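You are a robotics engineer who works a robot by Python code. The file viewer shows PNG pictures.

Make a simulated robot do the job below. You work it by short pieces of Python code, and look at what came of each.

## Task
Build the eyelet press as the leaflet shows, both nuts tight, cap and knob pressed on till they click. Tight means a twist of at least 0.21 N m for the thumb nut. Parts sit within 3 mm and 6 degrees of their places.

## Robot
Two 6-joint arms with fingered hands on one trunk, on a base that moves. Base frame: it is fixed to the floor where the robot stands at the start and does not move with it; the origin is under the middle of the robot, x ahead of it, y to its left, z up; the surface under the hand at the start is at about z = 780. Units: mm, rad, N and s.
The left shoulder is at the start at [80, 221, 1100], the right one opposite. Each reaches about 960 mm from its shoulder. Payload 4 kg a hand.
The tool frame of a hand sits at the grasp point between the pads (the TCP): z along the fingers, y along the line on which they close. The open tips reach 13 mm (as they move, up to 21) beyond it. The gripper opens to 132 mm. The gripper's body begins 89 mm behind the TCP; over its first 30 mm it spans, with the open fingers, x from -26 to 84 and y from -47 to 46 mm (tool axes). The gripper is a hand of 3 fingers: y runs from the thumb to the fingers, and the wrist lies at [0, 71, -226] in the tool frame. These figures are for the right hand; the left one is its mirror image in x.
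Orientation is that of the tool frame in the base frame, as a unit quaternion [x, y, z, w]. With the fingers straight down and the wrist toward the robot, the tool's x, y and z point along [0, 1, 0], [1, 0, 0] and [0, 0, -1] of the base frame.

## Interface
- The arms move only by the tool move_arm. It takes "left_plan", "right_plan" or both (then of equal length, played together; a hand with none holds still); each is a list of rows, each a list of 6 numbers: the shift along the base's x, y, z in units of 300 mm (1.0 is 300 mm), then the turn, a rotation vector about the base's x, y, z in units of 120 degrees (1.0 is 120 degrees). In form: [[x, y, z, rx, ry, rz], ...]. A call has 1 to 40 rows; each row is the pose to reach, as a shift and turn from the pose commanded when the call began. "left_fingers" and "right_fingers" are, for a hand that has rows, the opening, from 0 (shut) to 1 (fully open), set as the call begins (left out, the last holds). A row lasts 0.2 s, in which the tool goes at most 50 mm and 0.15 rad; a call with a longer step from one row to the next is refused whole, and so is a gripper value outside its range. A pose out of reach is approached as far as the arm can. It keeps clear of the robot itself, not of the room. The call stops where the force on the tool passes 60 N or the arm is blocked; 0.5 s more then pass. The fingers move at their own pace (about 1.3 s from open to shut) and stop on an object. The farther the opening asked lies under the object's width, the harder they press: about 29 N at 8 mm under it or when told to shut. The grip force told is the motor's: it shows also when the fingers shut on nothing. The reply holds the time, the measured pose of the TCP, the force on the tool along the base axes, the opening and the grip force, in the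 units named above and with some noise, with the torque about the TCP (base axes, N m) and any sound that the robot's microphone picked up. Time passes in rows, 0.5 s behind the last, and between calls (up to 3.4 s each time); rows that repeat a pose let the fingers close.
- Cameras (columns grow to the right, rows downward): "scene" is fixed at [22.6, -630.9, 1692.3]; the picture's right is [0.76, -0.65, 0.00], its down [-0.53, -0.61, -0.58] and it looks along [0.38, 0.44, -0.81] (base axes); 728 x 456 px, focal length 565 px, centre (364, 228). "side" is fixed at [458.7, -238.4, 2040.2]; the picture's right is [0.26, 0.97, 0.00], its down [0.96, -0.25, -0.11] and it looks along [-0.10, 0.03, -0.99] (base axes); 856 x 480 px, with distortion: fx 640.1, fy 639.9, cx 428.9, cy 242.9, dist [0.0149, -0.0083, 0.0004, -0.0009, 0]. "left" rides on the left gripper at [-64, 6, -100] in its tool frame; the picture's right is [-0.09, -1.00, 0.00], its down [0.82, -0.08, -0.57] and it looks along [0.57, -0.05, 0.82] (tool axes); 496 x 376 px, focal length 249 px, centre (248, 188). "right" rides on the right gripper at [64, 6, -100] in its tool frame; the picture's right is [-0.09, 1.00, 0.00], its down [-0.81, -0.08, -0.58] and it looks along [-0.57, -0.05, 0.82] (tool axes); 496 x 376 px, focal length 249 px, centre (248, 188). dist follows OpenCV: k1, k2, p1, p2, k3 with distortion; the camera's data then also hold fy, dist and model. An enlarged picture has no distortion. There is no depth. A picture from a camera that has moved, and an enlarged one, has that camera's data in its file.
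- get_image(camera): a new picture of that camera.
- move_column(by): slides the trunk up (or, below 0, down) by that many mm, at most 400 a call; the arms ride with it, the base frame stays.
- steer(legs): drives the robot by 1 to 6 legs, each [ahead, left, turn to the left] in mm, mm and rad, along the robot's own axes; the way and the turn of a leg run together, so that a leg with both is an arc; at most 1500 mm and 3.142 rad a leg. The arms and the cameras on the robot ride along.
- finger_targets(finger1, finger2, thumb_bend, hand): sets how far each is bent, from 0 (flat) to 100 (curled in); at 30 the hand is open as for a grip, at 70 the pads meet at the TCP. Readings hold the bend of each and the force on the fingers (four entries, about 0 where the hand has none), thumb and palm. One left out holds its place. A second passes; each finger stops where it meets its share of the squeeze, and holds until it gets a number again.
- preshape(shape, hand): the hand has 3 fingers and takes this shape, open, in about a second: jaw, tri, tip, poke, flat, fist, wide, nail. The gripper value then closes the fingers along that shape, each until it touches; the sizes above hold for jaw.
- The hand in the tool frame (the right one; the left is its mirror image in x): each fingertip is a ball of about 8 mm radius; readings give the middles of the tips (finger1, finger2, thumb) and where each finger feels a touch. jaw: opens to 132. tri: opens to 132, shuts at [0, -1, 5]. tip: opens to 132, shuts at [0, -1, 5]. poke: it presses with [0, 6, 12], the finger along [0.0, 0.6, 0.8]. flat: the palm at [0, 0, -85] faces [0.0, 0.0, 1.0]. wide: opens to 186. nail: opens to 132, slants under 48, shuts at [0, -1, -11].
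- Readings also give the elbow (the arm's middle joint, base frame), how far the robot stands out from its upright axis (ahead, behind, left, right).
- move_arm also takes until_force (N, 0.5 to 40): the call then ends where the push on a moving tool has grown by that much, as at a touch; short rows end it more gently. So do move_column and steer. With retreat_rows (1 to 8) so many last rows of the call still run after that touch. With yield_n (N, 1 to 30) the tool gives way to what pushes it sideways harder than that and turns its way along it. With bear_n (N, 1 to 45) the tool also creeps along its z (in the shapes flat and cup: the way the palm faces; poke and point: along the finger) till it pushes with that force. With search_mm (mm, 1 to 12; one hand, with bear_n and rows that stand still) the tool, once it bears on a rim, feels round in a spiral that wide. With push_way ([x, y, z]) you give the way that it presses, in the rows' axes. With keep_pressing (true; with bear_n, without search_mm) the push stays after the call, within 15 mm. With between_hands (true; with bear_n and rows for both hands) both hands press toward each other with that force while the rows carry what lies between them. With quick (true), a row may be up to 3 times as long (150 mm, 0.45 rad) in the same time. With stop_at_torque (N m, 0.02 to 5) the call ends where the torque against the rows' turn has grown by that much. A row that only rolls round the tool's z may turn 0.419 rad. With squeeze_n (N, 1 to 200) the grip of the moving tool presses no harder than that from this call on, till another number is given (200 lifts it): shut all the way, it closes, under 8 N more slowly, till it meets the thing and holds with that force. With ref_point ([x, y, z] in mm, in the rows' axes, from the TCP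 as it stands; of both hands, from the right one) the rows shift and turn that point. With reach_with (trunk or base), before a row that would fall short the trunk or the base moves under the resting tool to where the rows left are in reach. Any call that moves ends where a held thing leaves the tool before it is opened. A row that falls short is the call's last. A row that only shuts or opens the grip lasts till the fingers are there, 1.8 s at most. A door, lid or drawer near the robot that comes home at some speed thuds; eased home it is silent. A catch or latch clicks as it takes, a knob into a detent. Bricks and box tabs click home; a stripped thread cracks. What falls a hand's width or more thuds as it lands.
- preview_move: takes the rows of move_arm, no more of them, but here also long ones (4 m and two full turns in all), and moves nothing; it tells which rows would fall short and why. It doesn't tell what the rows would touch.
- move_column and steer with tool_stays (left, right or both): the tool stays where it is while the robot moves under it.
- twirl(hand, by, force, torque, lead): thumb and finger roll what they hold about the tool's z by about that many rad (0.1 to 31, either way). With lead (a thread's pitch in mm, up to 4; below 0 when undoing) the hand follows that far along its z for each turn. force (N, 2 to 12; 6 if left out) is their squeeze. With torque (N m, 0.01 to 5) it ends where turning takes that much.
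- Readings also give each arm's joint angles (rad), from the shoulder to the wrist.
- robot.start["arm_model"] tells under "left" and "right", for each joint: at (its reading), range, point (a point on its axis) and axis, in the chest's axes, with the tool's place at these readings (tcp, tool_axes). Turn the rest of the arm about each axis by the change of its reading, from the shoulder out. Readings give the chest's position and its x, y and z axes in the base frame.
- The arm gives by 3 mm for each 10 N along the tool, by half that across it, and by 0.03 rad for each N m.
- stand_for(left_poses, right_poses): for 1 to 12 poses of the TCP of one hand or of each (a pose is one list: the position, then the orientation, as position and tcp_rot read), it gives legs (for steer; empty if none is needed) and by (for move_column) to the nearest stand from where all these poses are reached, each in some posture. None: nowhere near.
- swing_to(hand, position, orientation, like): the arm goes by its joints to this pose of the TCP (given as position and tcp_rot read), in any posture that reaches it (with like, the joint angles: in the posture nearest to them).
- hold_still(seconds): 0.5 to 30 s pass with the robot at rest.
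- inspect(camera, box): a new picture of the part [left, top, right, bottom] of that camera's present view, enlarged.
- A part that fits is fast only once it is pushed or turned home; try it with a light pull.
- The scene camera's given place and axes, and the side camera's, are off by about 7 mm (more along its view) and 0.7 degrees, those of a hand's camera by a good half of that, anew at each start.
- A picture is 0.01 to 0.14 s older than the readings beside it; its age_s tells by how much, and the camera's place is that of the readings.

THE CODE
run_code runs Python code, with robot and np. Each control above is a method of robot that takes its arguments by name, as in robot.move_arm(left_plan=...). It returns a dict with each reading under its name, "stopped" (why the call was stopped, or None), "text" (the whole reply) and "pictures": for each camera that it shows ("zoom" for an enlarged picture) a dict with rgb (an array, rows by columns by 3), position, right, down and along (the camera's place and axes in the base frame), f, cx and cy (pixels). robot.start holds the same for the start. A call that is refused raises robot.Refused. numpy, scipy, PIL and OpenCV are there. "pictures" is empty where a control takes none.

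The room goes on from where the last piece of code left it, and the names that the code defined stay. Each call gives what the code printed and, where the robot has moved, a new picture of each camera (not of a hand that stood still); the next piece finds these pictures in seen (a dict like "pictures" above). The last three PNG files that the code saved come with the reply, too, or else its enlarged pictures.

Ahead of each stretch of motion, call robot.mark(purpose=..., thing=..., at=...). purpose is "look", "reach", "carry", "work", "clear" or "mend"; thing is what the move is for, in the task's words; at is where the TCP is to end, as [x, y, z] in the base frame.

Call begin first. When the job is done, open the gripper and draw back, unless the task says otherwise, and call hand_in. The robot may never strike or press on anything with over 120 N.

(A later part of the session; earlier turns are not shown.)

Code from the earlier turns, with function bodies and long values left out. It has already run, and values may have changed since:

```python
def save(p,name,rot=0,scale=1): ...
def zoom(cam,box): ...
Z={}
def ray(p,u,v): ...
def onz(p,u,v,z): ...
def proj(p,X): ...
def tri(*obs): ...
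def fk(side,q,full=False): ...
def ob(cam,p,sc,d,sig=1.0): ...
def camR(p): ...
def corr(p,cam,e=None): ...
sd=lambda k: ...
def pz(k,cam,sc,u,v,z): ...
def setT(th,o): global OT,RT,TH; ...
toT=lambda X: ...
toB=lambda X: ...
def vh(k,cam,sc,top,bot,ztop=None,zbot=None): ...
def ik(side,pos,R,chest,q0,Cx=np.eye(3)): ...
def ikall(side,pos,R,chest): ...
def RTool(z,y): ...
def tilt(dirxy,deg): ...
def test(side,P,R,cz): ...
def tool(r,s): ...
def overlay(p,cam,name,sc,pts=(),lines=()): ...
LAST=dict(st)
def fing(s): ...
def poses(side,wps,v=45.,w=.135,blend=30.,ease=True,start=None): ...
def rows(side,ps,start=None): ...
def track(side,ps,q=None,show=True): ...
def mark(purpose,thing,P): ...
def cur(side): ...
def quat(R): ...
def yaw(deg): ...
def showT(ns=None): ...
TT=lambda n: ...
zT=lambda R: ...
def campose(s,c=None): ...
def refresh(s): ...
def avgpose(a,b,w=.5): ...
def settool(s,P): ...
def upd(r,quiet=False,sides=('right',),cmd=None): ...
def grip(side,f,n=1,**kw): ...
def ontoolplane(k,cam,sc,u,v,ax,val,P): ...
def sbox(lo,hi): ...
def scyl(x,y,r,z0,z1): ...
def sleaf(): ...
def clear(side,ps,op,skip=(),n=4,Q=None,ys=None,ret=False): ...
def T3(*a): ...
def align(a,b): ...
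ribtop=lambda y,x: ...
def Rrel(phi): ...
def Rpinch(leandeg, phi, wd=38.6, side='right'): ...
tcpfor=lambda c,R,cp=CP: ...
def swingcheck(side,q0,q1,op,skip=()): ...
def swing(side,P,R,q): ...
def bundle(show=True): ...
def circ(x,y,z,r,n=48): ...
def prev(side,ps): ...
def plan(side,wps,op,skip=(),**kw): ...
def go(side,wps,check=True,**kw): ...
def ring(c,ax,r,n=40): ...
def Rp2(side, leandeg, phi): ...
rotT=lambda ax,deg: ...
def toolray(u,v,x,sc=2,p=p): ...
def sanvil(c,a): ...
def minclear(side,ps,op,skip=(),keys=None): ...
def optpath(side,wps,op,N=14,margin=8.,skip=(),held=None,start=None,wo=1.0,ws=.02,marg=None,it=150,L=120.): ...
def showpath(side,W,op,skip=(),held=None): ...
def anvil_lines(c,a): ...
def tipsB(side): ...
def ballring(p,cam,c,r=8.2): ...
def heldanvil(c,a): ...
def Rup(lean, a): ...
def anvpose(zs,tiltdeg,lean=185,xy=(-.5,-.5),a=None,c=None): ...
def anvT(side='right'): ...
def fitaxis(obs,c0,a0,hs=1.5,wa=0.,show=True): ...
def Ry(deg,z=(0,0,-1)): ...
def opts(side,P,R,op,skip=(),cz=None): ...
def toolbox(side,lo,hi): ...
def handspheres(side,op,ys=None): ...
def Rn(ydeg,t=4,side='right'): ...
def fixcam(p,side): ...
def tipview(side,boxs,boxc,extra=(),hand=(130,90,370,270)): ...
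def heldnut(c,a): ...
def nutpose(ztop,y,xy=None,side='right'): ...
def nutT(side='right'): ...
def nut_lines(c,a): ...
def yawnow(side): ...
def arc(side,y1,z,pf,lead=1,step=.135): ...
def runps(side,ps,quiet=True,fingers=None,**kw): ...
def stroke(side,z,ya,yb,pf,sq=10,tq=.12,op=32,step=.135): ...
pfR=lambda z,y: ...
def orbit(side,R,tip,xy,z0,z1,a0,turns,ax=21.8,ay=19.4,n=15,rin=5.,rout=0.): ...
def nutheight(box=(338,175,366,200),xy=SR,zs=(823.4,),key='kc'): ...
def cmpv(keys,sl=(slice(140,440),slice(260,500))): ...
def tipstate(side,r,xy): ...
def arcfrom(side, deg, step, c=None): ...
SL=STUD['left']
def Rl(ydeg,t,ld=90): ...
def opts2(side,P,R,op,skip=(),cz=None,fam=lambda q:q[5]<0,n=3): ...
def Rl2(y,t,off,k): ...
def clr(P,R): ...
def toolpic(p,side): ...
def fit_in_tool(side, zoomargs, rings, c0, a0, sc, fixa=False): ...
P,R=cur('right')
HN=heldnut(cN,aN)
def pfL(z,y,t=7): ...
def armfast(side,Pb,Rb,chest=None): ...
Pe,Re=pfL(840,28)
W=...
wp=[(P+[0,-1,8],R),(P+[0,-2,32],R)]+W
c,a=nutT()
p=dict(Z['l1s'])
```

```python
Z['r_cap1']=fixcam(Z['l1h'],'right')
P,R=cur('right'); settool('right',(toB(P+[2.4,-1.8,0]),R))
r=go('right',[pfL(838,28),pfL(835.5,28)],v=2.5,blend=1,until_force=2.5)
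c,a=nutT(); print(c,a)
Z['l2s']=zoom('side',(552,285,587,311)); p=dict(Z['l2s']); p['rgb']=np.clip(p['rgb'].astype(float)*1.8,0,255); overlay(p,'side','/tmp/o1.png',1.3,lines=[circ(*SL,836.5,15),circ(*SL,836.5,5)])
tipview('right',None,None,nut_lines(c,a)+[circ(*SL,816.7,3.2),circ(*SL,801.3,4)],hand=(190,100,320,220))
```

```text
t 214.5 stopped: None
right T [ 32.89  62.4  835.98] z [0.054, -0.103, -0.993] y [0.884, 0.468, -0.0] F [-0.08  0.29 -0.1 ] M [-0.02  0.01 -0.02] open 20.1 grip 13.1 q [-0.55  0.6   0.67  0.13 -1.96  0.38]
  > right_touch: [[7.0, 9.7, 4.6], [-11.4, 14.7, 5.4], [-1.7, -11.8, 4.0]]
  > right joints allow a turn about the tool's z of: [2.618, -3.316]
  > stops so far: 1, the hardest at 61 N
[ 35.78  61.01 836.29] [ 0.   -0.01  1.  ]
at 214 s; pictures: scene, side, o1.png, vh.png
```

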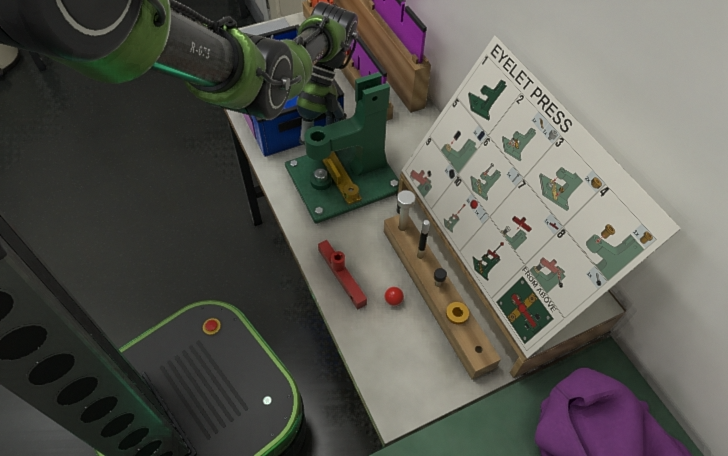

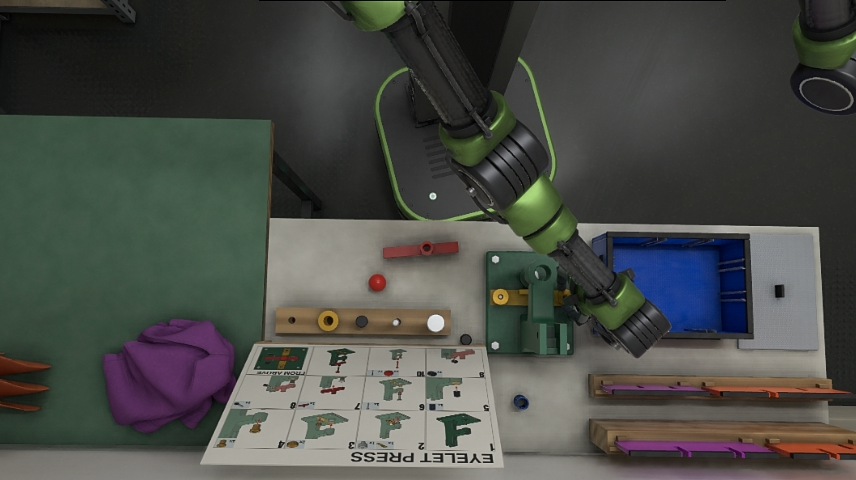

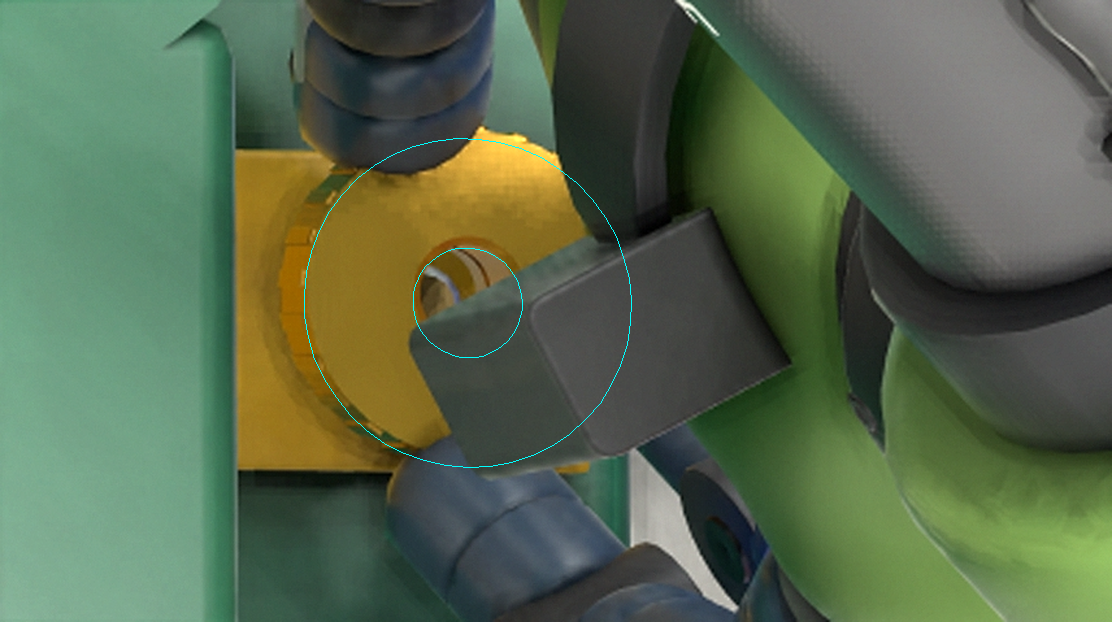

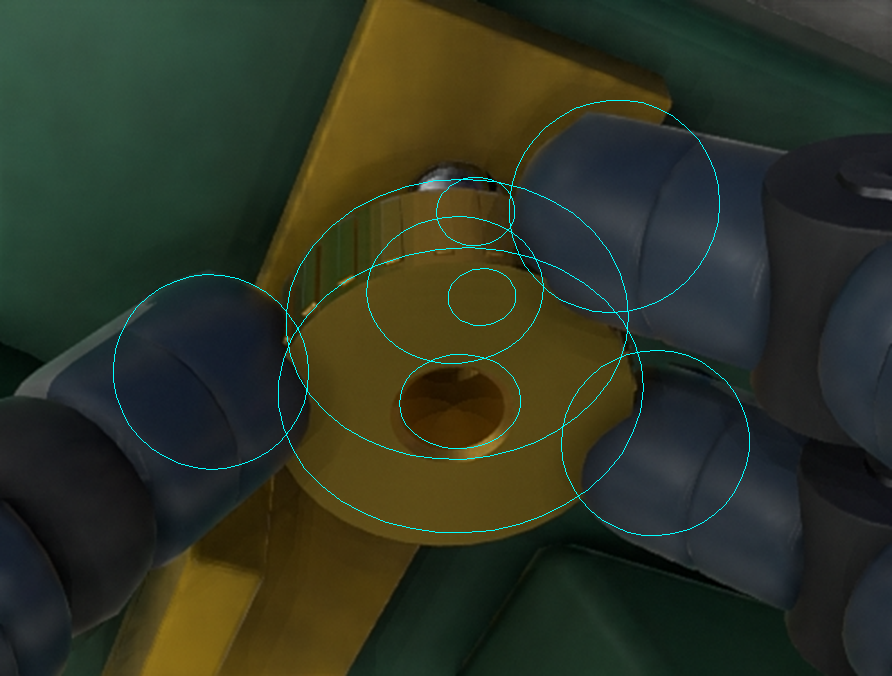

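```python
P,R=cur('right')
r=go('right',[(P+[.7,0,-2],R),(P+[.7,0,-17],R)],v=2.5,blend=1,until_force=2.5); fing('right')
c,a=nutT(); print(c,a)
Z['l3s']=zoom('side',(552,285,587,311)); p=dict(Z['l3s']); p['rgb']=np.clip(p['rgb'].astype(float)*1.8,0,255); overlay(p,'side','/tmp/o1.png',1.3,lines=[circ(*SL,823.9,15),circ(*SL,823.9,5)])
Z['k9']=zoom('right',(205,120,305,200)); save(Z['k9'],'/tmp/k9.png',scale=1.5)
```

```text
t 216.5 stopped: stopped in row 8 (right hand): the force on the tool changed by as much as was asked; the commanded pose now lies on the row's line, as far along as the tool got
right T [ 35.23  63.23 825.34] z [0.054, -0.104, -0.993] y [0.883, 0.47, -0.001] F [-0.54  0.06 -1.5 ] M [0.01 0.01 0.  ] open 20.9 grip 13.8 q [-0.55  0.64  0.56  0.13 -1.89  0.36]
  > right_touch: [[8.6, 9.9, 5.1], [-10.6, 14.0, 4.4], [-0.6, -13.6, 4.1]]
  > right joints allow a turn about the tool's z of: [2.618, -3.316]
  > stops so far: 1, the hardest at 61 N
  > stopped in row 8 (right hand): the force on the tool changed by as much as was asked; the commanded pose now lies on the row's line, as far along as the tool got
right bend [66.0, 64.0, 63.0] ff [5.2, 7.1, 0.0, 0.0, 11.8, 0.1] tips [[11.7, 15.3, 3.6], [-11.6, 18.6, 5.3], [-0.2, -18.9, 4.0]]
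[ 38.12  61.84 825.64] [ 0.   -0.01  1.  ]
at 217 s; pictures: scene, right, side, o1.png, k9.png
```

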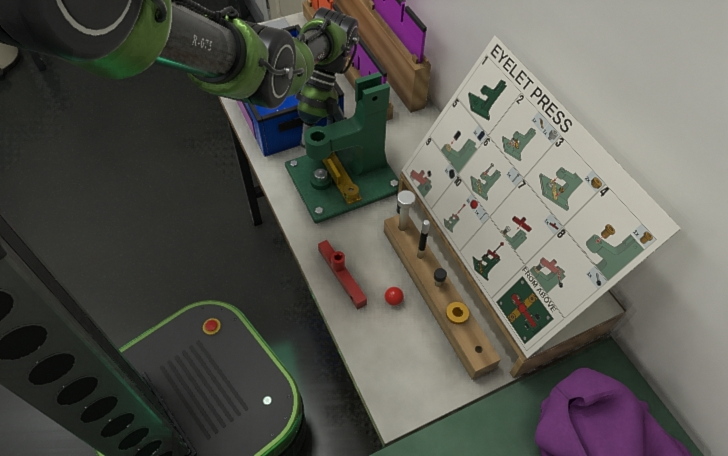

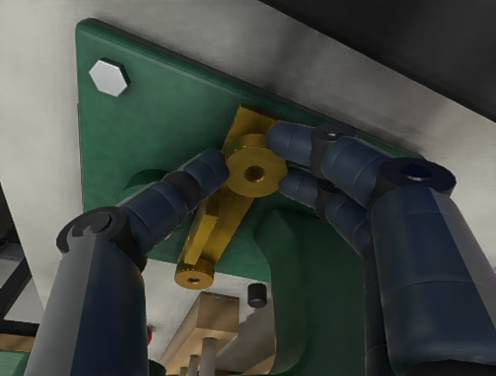

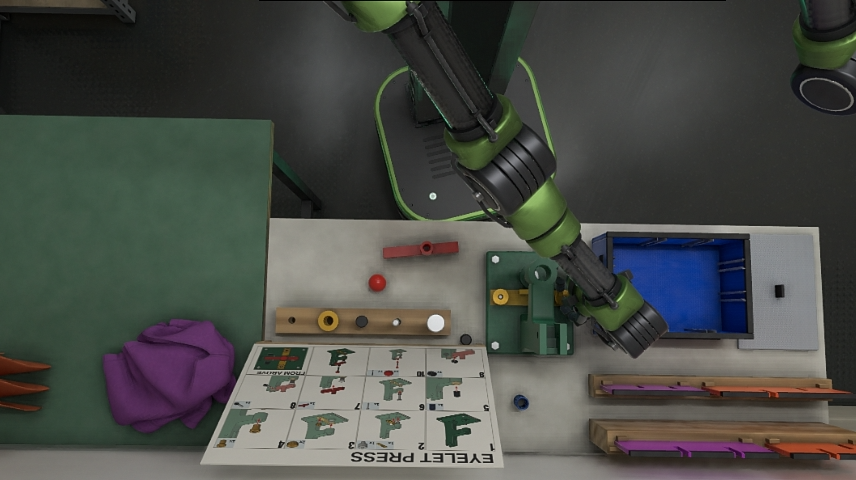

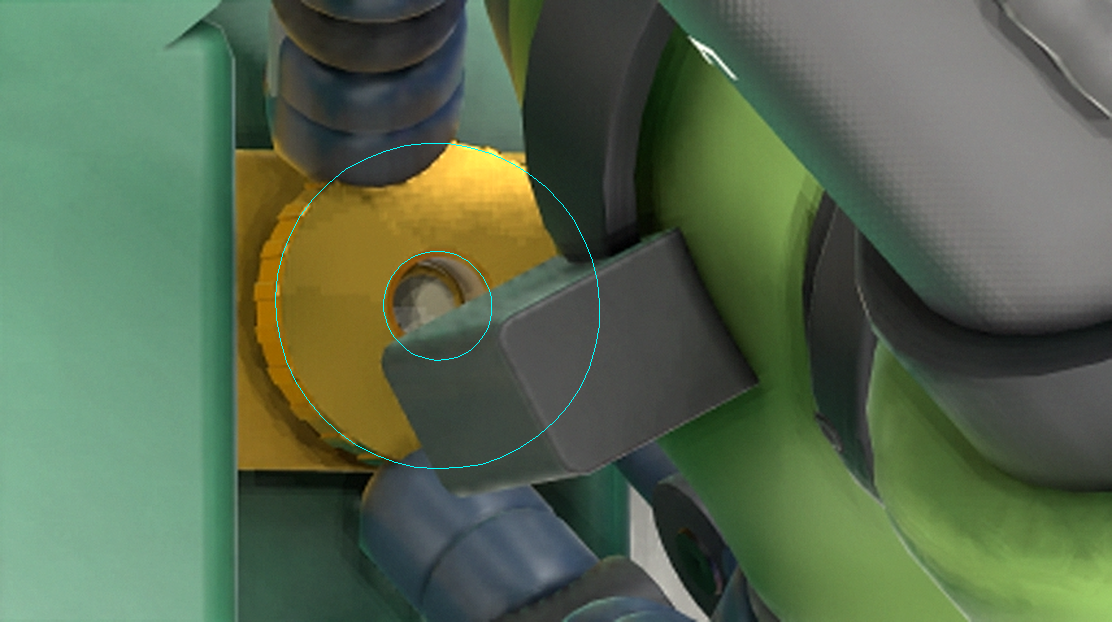

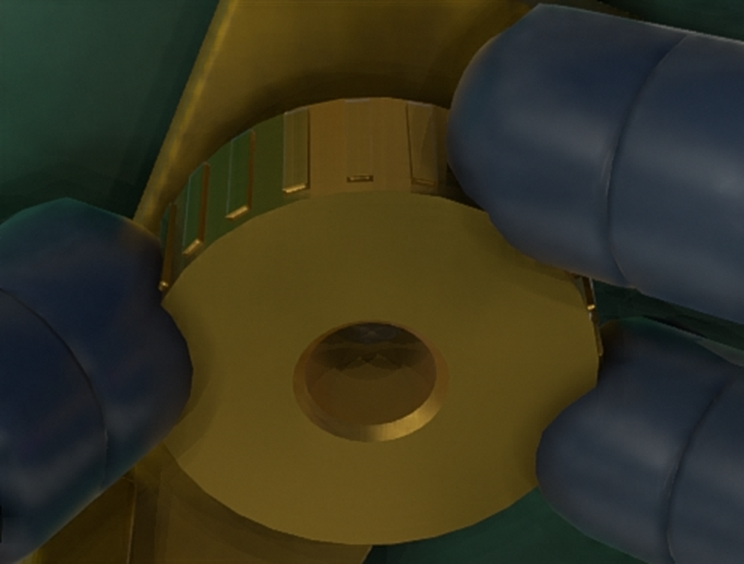

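```python
cN=np.array([-3.0,1.0,0]); c,a=nutT(); print(c); ax0=c[:2].copy()
mark('work','thumb nut',pfL(819.6,15)[0])
ps=arcfrom('right',-40,.09,c=ax0); ps=[(p+[0,0,-1.6*min(1,(i+1)/2)],R) for i,(p,R) in enumerate(ps)]
clear('right',ps,21,('studL',)); print(prev('right',ps))
r=runps('right',ps,quiet=False,stop_at_torque=.13); fing('right')
Z['k10']=zoom('right',(205,120,305,200)); save(Z['k10'],'/tmp/k10.png',scale=1.5)
Z['l4s']=zoom('side',(552,285,587,311)); p=dict(Z['l4s']); p['rgb']=np.clip(p['rgb'].astype(float)*1.8,0,255); overlay(p,'side','/tmp/o1.png',1.3,lines=[circ(*SL,823.9,15),circ(*SL,823.9,5)])
```

```text
[ 37.51  61.07 825.69]
clear: [('fence', (5.2, 'nail', 4)), ('box', (7.6, 'cam', 1)), ('plate', (9.7, 'nail', 1)), ('fork', (10.4, 'wrist', 7))]
every row is in reach
t 218.7 stopped: None
right T [ 37.81  64.28 824.43] z [-0.024, -0.124, -0.992] y [0.979, -0.203, 0.002] F [2.03 0.15 2.4 ] M [-0.05  0.01  0.06] open 21.5 grip 12.7 q [-0.46  0.58  0.65  0.48 -1.76  0.94]
  > right_touch: [[7.8, 10.5, 5.1], [-10.7, 13.7, 4.8], [-1.2, -13.2, 3.5]]
  > right joints allow a turn about the tool's z of: [1.92, -0.349]
  > stops so far: 1, the hardest at 61 N
right bend [67.0, 64.0, 63.0] ff [5.5, 8.2, 0.1, 0.1, 11.6, 0.0] tips [[12.1, 14.5, 3.5], [-11.6, 18.6, 5.3], [-0.2, -18.9, 4.0]]
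at 219 s; pictures: scene, right, side, k10.png, o1.png
```

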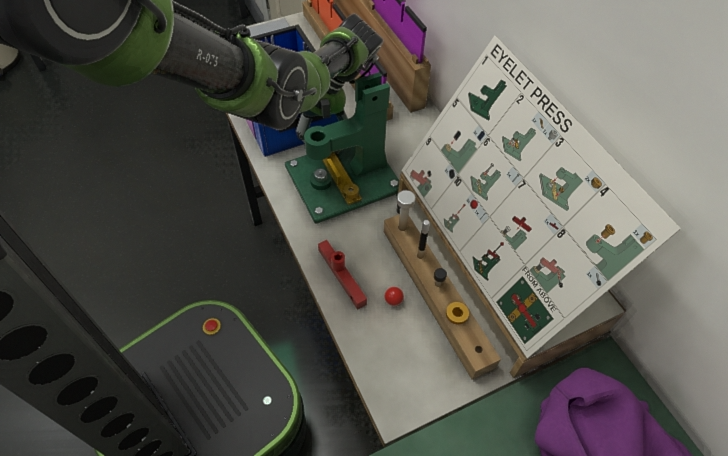

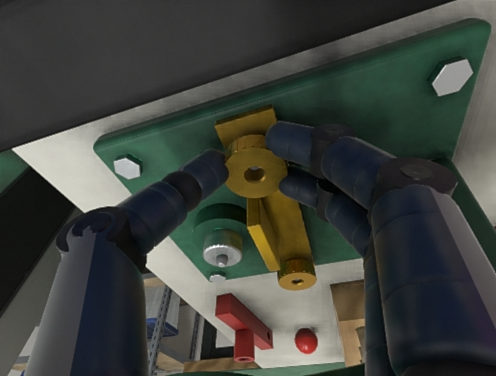

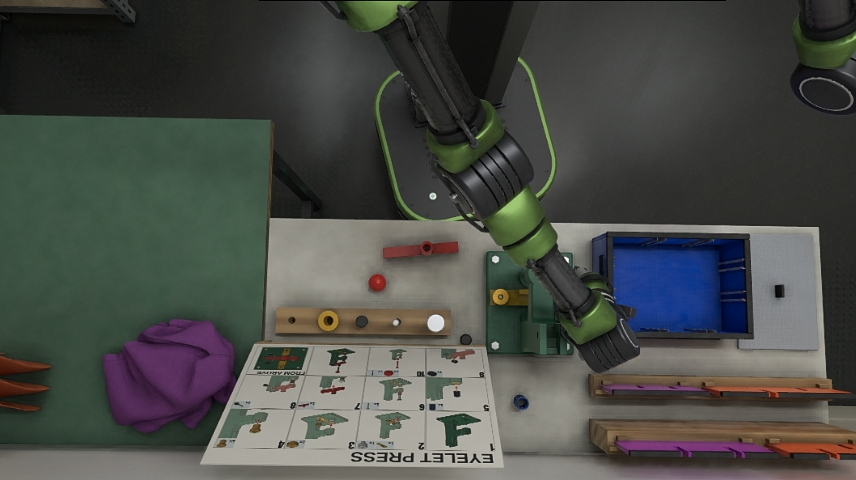

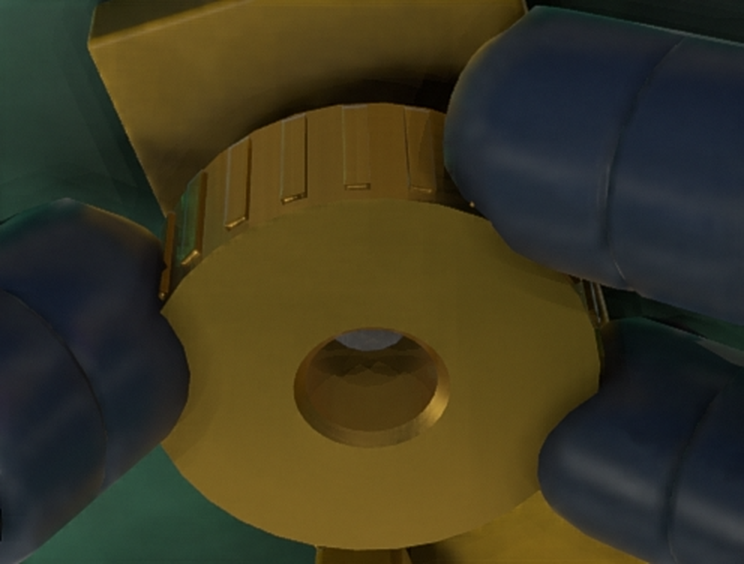

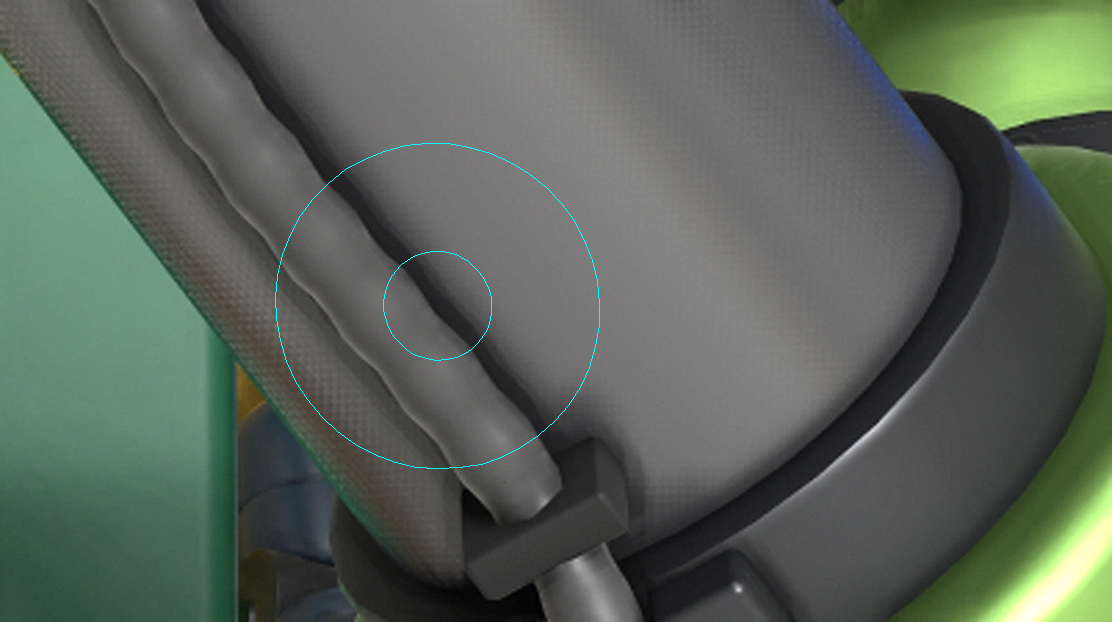

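```python
def yawnow(side):
    y=RT.T@cur(side)[1][:,1]; a=np.degrees(np.arctan2(y[1],y[0])); return a+360 if a<-80 else a
AXL=np.array([37.6,61.0]); cN=np.array([-1.3,1.1,0])
def pfL(z,y,t=7): R=Rn(y,t); return tcpfor(np.r_[AXL,z],R,cN),R
for y in(-13,15,42):
    P,R=pfL(823.5,y); print(y,*opts2('right',P+[1.8,-1.6,0],R,31,('studL',)))
zL=824.0
for i in range(3):
    ok=stroke('right',zL,42,-12,pfL,op=31.5,step=.15); zL-=.19
    if not ok: break
Z['k11']=zoom('right',(205,120,305,200)); save(Z['k11'],'/tmp/k11.png',scale=1.5)
```

```text
-13 [-0.45, 0.59, 0.63, 0.49, -1.74, 0.94] [('box', 6.8, 'cam'), ('fork', 7.1, 'wrist'), ('arm', 8.8, 'blk')]
15 [-0.51, 0.68, 0.47, 0.25, -1.82, 0.54] [('fence', 6.2, 'nail'), ('box', 6.8, 'cam'), ('arm', 8.4, 'blk')]
42 [-0.57, 0.66, 0.51, -0.02, -1.88, 0.15] [('head', 4.6, 'th'), ('fence', 6.2, 'nail'), ('box', 6.8, 'cam')]
t 225.6 yaw -12 P [ 37.44  62.14 823.28] F0 [-0.1  0.2  0.6] F [0.3 1.5 0.3] Mz 0.05 ff [3.6, 4.1, 6.0] op 22.1 touch z [4.6, 5.7, 4.5]  []
t 231.6 yaw -12 P [ 36.45  63.63 822.81] F0 [-1.1  0.6  0.7] F [ 1.2  0.6 -0.9] Mz 0.04 ff [4.0, 5.3, 8.4] op 20.9 touch z [4.1, 5.3, 3.7]  []
t 237.8 yaw -12 P [ 36.65  64.06 823.7 ] F0 [-0.4 -0.1  0.4] F [ 0.7  2.7 -0.1] Mz 0.04 ff [4.4, 4.7, 8.0] op 21.5 touch z [4.7, 4.8, 4.6]  []
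at 238 s; pictures: scene, side, k11.png
```

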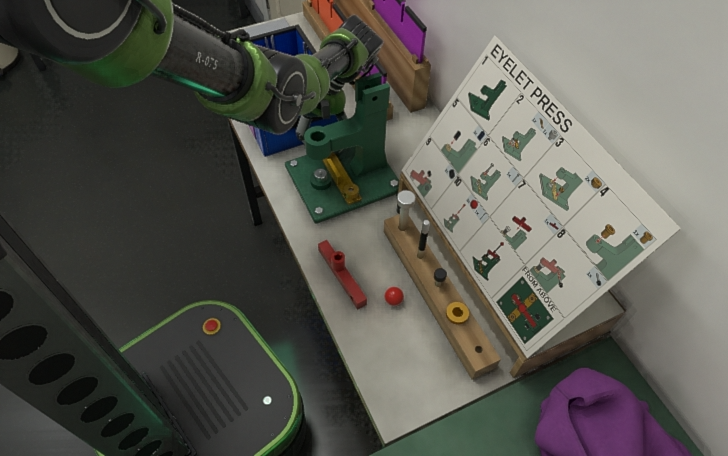

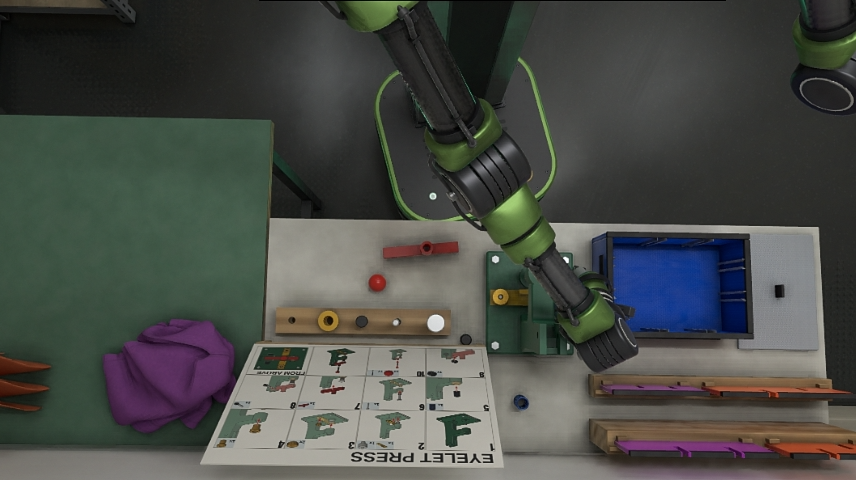

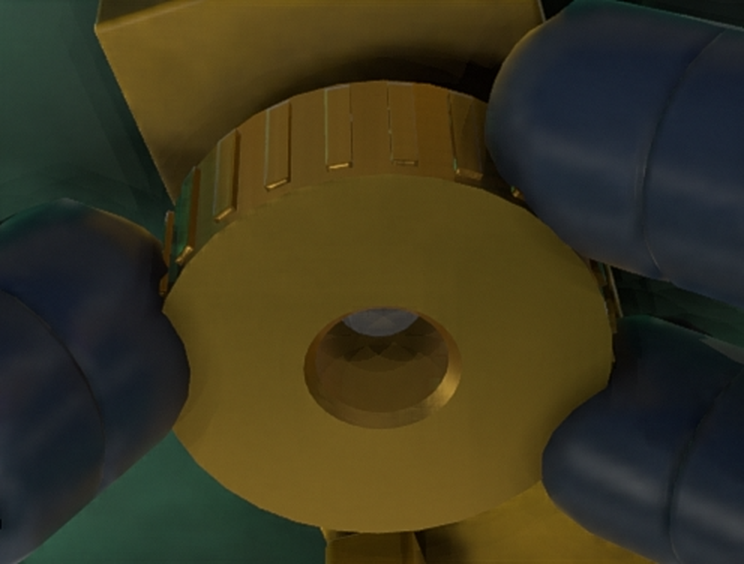

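```python
for i in range(10):
    ok=stroke('right',zL,43,-13,pfL,op=31.5,step=.15); zL-=.195
    if not ok: break
print(zL)
Z['k12']=zoom('right',(205,120,305,200)); save(Z['k12'],'/tmp/k12.png',scale=1.5)
```

```text
t 243.8 yaw -13 P [ 35.68  62.1  822.42] F0 [ 1.2  0.3 -0.5] F [0.4 1.9 0.4] Mz 0.02 ff [5.6, 4.0, 9.8] op 23.2 touch z [5.2, 3.5, 4.7]  []
t 250.2 yaw -13 P [ 38.46  60.54 822.22] F0 [-0.1  0.7 -0.1] F [-0.3 -1.5 -0.3] Mz 0.0 ff [4.9, 4.3, 8.7] op 23.3 touch z [6.0, 3.1, 2.2]  []
t 256.4 yaw -13 P [ 36.94  61.6  823.83] F0 [-0.1 -0.  -0.5] F [1.6 2.9 0.5] Mz 0.03 ff [6.8, 3.8, 7.2] op 22.9 touch z [4.5, 5.2, 3.2]  []
t 262.5 yaw -13 P [ 36.47  62.85 822.44] F0 [-0.1  0.1  0.5] F [-0.   0.8  0.9] Mz 0.05 ff [5.2, 5.0, 9.0] op 21.0 touch z [5.3, 4.9, 4.3]  []
t 269.0 yaw -13 P [ 35.85  62.96 821.57] F0 [0.3 0.4 0.2] F [2.3 1.3 0.4] Mz 0.05 ff [4.7, 6.5, 8.8] op 20.3 touch z [4.7, 5.5, 4.1]  []
t 275.6 yaw -13 P [ 37.01  63.25 822.53] F0 [-0.7  0.  -0.3] F [-0.6  3.4  1.8] Mz 0.02 ff [4.5, 5.2, 8.8] op 21.4 touch z [5.1, 5.0, 4.1]  []
t 281.7 yaw -13 P [ 37.53  62.74 820.7 ] F0 [-0.2 -0.1 -0.3] F [0.7 1.4 0.2] Mz 0.02 ff [5.6, 4.0, 9.3] op 22.8 touch z [6.3, 5.5, 3.8]  []
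t 288.2 yaw -13 P [ 36.36  62.34 821.66] F0 [ 0.4 -0.3 -0.2] F [-1.6 -0.9 -0.2] Mz 0.02 ff [4.6, 4.6, 9.3] op 22.5 touch z [6.0, 3.8, 2.3]  []
t 294.8 yaw -13 P [ 36.63  61.88 821.8 ] F0 [ 0.6  0.1 -0.3] F [-0.7 -0.3  0. ] Mz 0.06 ff [4.9, 4.6, 8.6] op 21.6 touch z [4.6, 4.9, 3.9]  []
t 300.8 yaw -13 P [ 37.92  61.8  822.26] F0 [-0.4 -0.1 -0.5] F [ 0.5  0.9 -1.7] Mz 0.02 ff [4.3, 4.7, 7.2] op 21.5 touch z [6.0, 5.0, 4.0]  []
821.4799999999993
at 301 s; pictures: scene, side, k12.png
```

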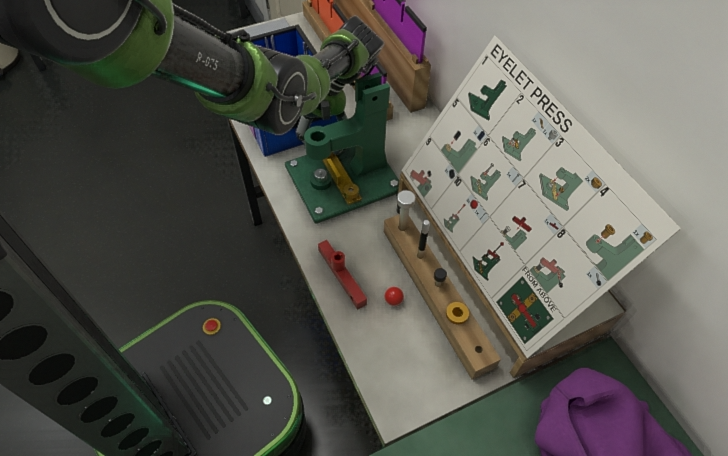

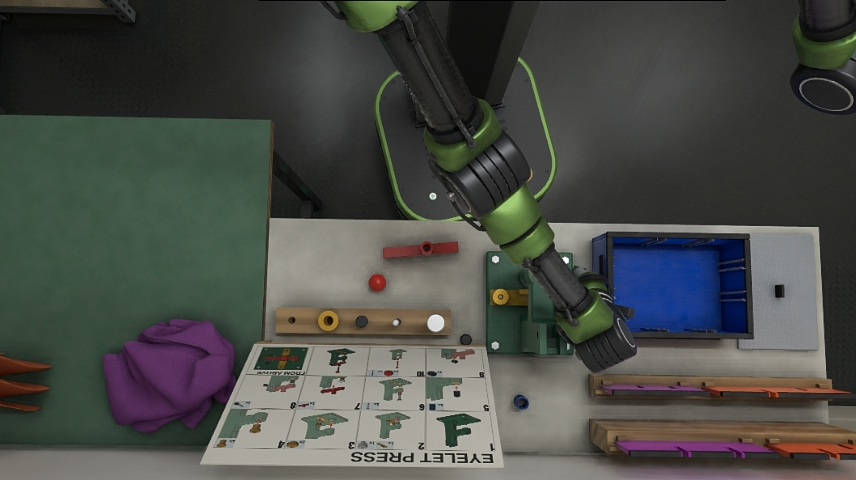

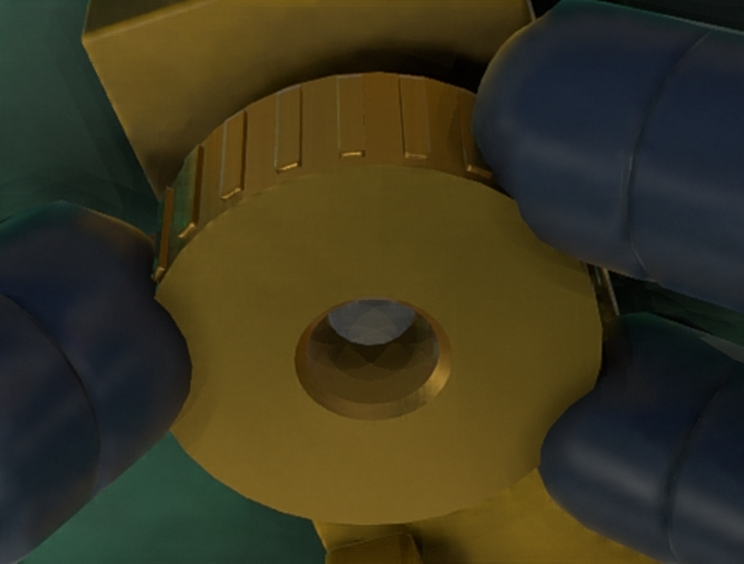

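```python
for i in range(16):
    ok=stroke('right',zL,43,-13,pfL,op=31.5,step=.15); zL=max(zL-.185,819.2)
    if not ok: break
print(zL)
Z['k12']=zoom('right',(205,120,305,200)); save(Z['k12'],'/tmp/k12.png',scale=1.5)
```

```text
t 307.0 yaw -13 P [ 37.67  62.62 821.19] F0 [ 1.  -0.1  0.3] F [1.  2.9 0.2] Mz 0.02 ff [4.7, 6.1, 9.0] op 19.3 touch z [5.4, 6.9, 3.8]  []
t 313.6 yaw -13 P [ 35.63  62.88 821.37] F0 [-0.2  0.3  0.6] F [ 2.9 -2.3 -0.8] Mz 0.04 ff [5.2, 5.7, 8.0] op 24.1 touch z [5.2, 4.7, 2.4]  []
t 319.8 yaw -13 P [ 36.76  62.   820.25] F0 [ 0.8 -0.1 -0.2] F [ 3.6  3.4 -0.4] Mz 0.02 ff [5.9, 4.9, 6.4] op 23.4 touch z [4.6, 4.9, 3.4]  []
t 326.6 yaw -13 P [ 36.61  62.32 820.32] F0 [-0.6 -1.   0.5] F [ 0.6  2.  -0.1] Mz 0.04 ff [5.9, 4.0, 7.9] op 21.2 touch z [6.0, 4.9, 3.6]  []
t 332.8 yaw -13 P [ 37.58  62.72 820.28] F0 [0.1 0.  0.1] F [-1.3  2.  -0.1] Mz 0.03 ff [5.0, 4.8, 9.9] op 22.0 touch z [5.6, 4.9, 3.4]  []
t 339.2 yaw -13 P [ 36.72  62.48 821.  ] F0 [-0.8  0.6  0.3] F [ 0.9  1.3 -0.1] Mz 0.06 ff [4.7, 5.1, 8.2] op 21.4 touch z [5.0, 5.0, 3.7]  []
t 345.3 yaw -13 P [ 36.75  61.67 819.79] F0 [ 0.3 -0.2 -0.2] F [-1.2 -1.8 -0.2] Mz 0.01 ff [4.4, 4.2, 8.2] op 23.4 touch z [5.4, 3.5, 2.9]  []
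t 351.7 yaw -13 P [ 36.76  62.16 820.48] F0 [-1.1  1.1 -0.2] F [1.8 2.1 0.4] Mz 0.03 ff [6.0, 5.4, 8.5] op 20.3 touch z [5.9, 5.2, 4.5]  []
t 357.9 yaw -13 P [ 36.67  63.3  818.98] F0 [-0.6  0.3  0.6] F [-0.9 -1.9 -1.8] Mz 0.05 ff [5.2, 5.5, 9.3] op 20.0 touch z [6.4, 5.0, 3.9]  []
t 364.6 yaw -13 P [ 38.    63.39 819.98] F0 [0.2 1.5 0. ] F [2.  3.2 0.4] Mz 0.07 ff [5.8, 4.2, 8.1] op 21.4 touch z [6.4, 4.5, 3.8]  []
t 371.9 yaw -13 P [ 37.56  63.09 819.35] F0 [-0.5 -0.4  0.4] F [ 0.2  2.1 -0.1] Mz 0.04 ff [4.7, 5.2, 9.3] op 22.1 touch z [5.0, 5.8, 3.6]  []
t 377.9 yaw -13 P [ 36.09  61.25 818.5 ] F0 [-0.6  0.   1. ] F [-0.6 -2.2  1.2] Mz 0.03 ff [5.1, 5.3, 10.6] op 22.6 touch z [4.1, 4.9, 3.6]  []
t 384.1 yaw -13 P [ 37.89  62.75 819.39] F0 [-0.3  0.1  0.7] F [2.8 2.3 0.3] Mz 0.05 ff [6.1, 5.3, 6.9] op 23.2 touch z [4.5, 4.8, 3.2]  []
t 391.4 yaw -13 P [ 37.54  62.56 817.89] F0 [-0.4  0.1  0.2] F [-1.4 -1.1 -0.4] Mz 0.07 ff [4.7, 5.1, 9.1] op 22.0 touch z [4.6, 4.8, 2.8]  []
t 398.0 yaw 8 P [ 35.36  61.82 818.7 ] F0 [ 0.3 -0.1 -0.5] F [-0.5 -0.2  0.2] Mz 0.12 ff [6.6, 5.7, 8.5] op 22.0 touch z [5.5, 4.2, 3.6] stopped in row 8 (right hand): the torque grew by the amount asked; the commanded pose is now the measured one []
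819.2
at 398 s; pictures: scene, right, side, k12.png
```

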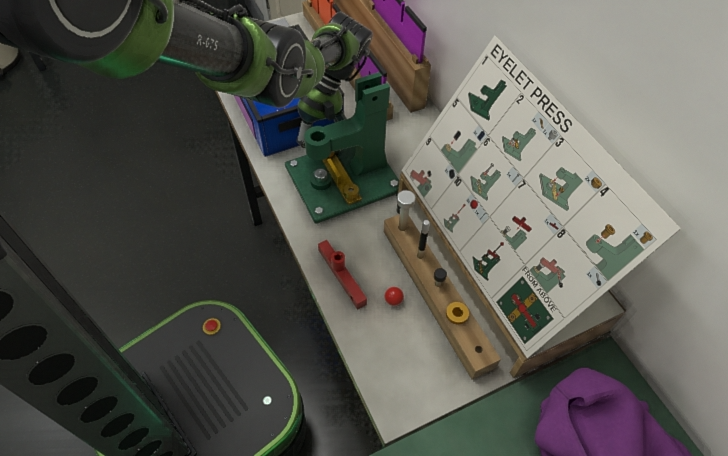

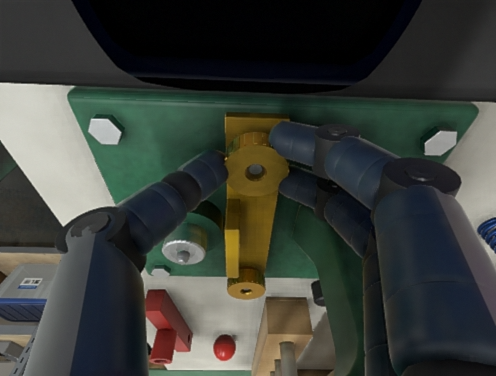

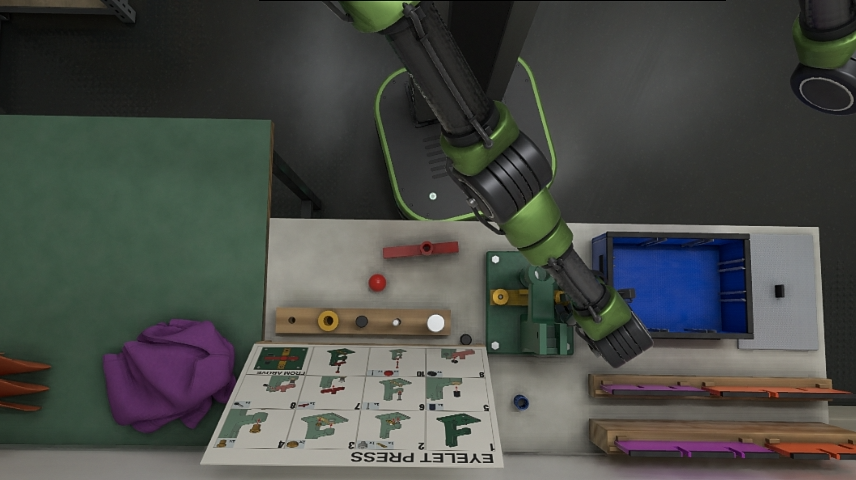

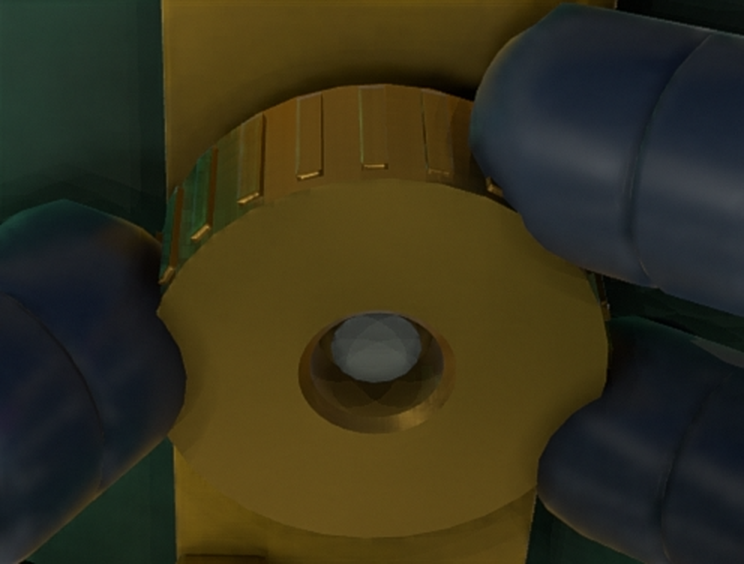

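```python
c,a=nutT(); ps=[tool(LAST,'right')]*2+arcfrom('right',-22,.025,c=c[:2]); print(c,prev('right',ps)); clear('right',ps,21,('studL',))
r=runps('right',ps,quiet=False,fingers=0,squeeze_n=27,stop_at_torque=.23); fing('right'); print(yawnow('right'))
ms=[r['right_moment'][2]]
r=upd(robot.hold_still(seconds=.5),True); ms.append(r['right_moment'][2]); print(ms,r['right_mean force'])
Z['k13']=zoom('right',(205,120,305,200)); save(Z['k13'],'/tmp/k13.png',scale=1.5)
```

```text
[ 36.63  60.7  818.86] every row is in reach
clear: [('fence', (-0.2, 'nail', 3)), ('box', (2.1, 'cam', 0)), ('plate', (4.6, 'nail', 0)), ('fork', (6.3, 'wrist', 17))]
t 403.9 stopped: stopped in row 13 (right hand): the torque grew by the amount asked; the commanded pose is now the measured one
right T [ 36.52  62.19 818.66] z [-0.013, -0.123, -0.992] y [0.996, -0.086, -0.002] F [-1.95  3.3   0.1 ] M [ 0.05 -0.02  0.21] open 21.9 grip 27.6 q [-0.47  0.61  0.58  0.43 -1.76  0.83]
  > right_touch: [[7.8, 12.7, 4.2], [-8.2, 13.5, 3.8], [1.1, -12.5, 2.9]]
  > right joints allow a turn about the tool's z of: [2.094, -0.175]
  > stops so far: 1, the hardest at 61 N
  > stopped in row 13 (right hand): the torque grew by the amount asked; the commanded pose is now the measured one
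right bend [66.0, 64.0, 63.0] ff [17.9, 12.5, 0.0, 0.1, 25.6, 0.1] tips [[12.0, 15.1, 3.8], [-12.8, 17.5, 4.9], [0.0, -18.2, 2.7]]
-4.956544738660902
[0.21, 0.26] [-0.96, 2.58, 0.13]
at 404 s; pictures: scene, right, side, k13.png
```

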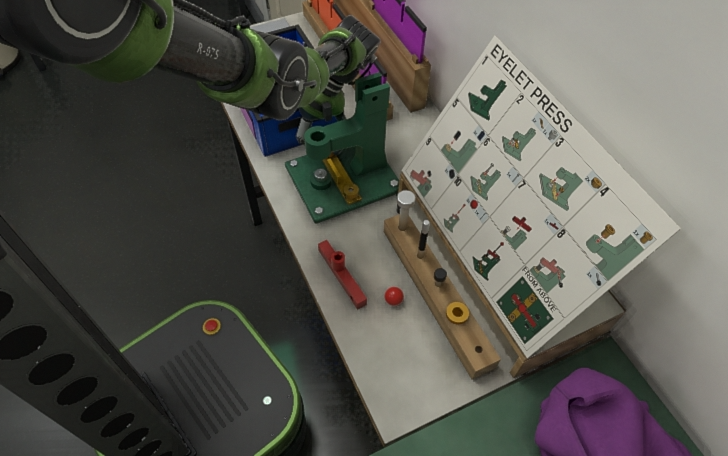

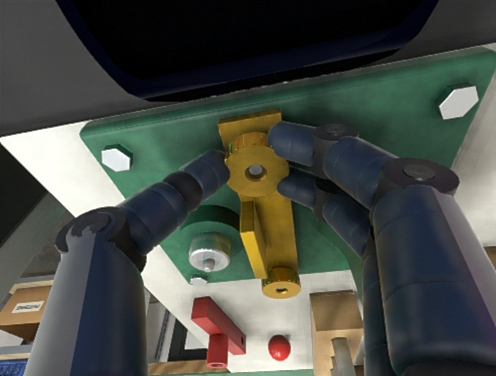

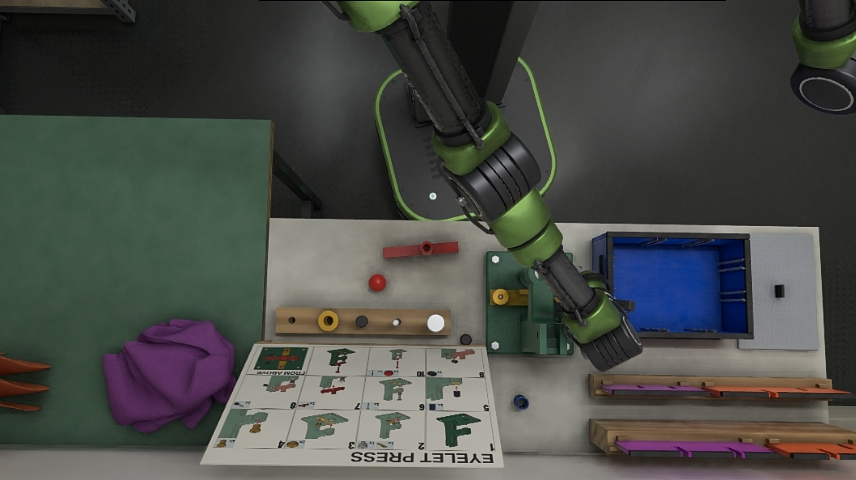

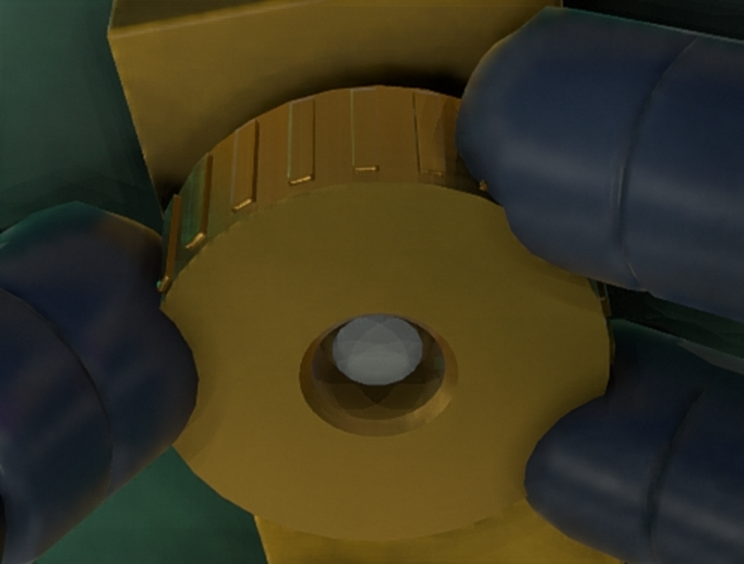

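```python
c,a=nutT(); ps=arcfrom('right',-9,.02,c=c[:2])
r=runps('right',ps,quiet=False,stop_at_torque=.13); fing('right'); print(yawnow('right'))
ms=[r['right_moment'][2]]
r=upd(robot.hold_still(seconds=.5),True); ms.append(r['right_moment'][2]); print(ms,r['right_mean force'])
Z['k14']=zoom('right',(205,120,305,200)); save(Z['k14'],'/tmp/k14.png',scale=1.5)
```

```text
t 407.7 stopped: stopped in row 8 (right hand): the torque grew by the amount asked; the commanded pose is now the measured one
right T [ 36.37  63.37 817.6 ] z [-0.028, -0.121, -0.992] y [0.978, -0.209, -0.002] F [1.15 2.6  0.9 ] M [ 0.05 -0.02  0.27] open 21.6 grip 26.8 q [-0.46  0.59  0.62  0.49 -1.74  0.93]
  > right_touch: [[8.3, 11.5, 3.6], [-8.3, 14.4, 3.8], [0.9, -13.3, 2.8]]
  > right joints allow a turn about the tool's z of: [1.92, -0.349]
  > stops so far: 1, the hardest at 61 N
  > stopped in row 8 (right hand): the torque grew by the amount asked; the commanded pose is now the measured one
right bend [66.0, 64.0, 63.0] ff [19.0, 13.5, 0.0, 0.0, 25.4, 0.0] tips [[12.0, 15.1, 3.8], [-12.8, 17.5, 4.9], [0.0, -18.2, 2.7]]
-12.086768715258092
[0.27, 0.31] [0.49, 2.1, 0.02]
at 408 s; pictures: scene, right, side, k14.png
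```

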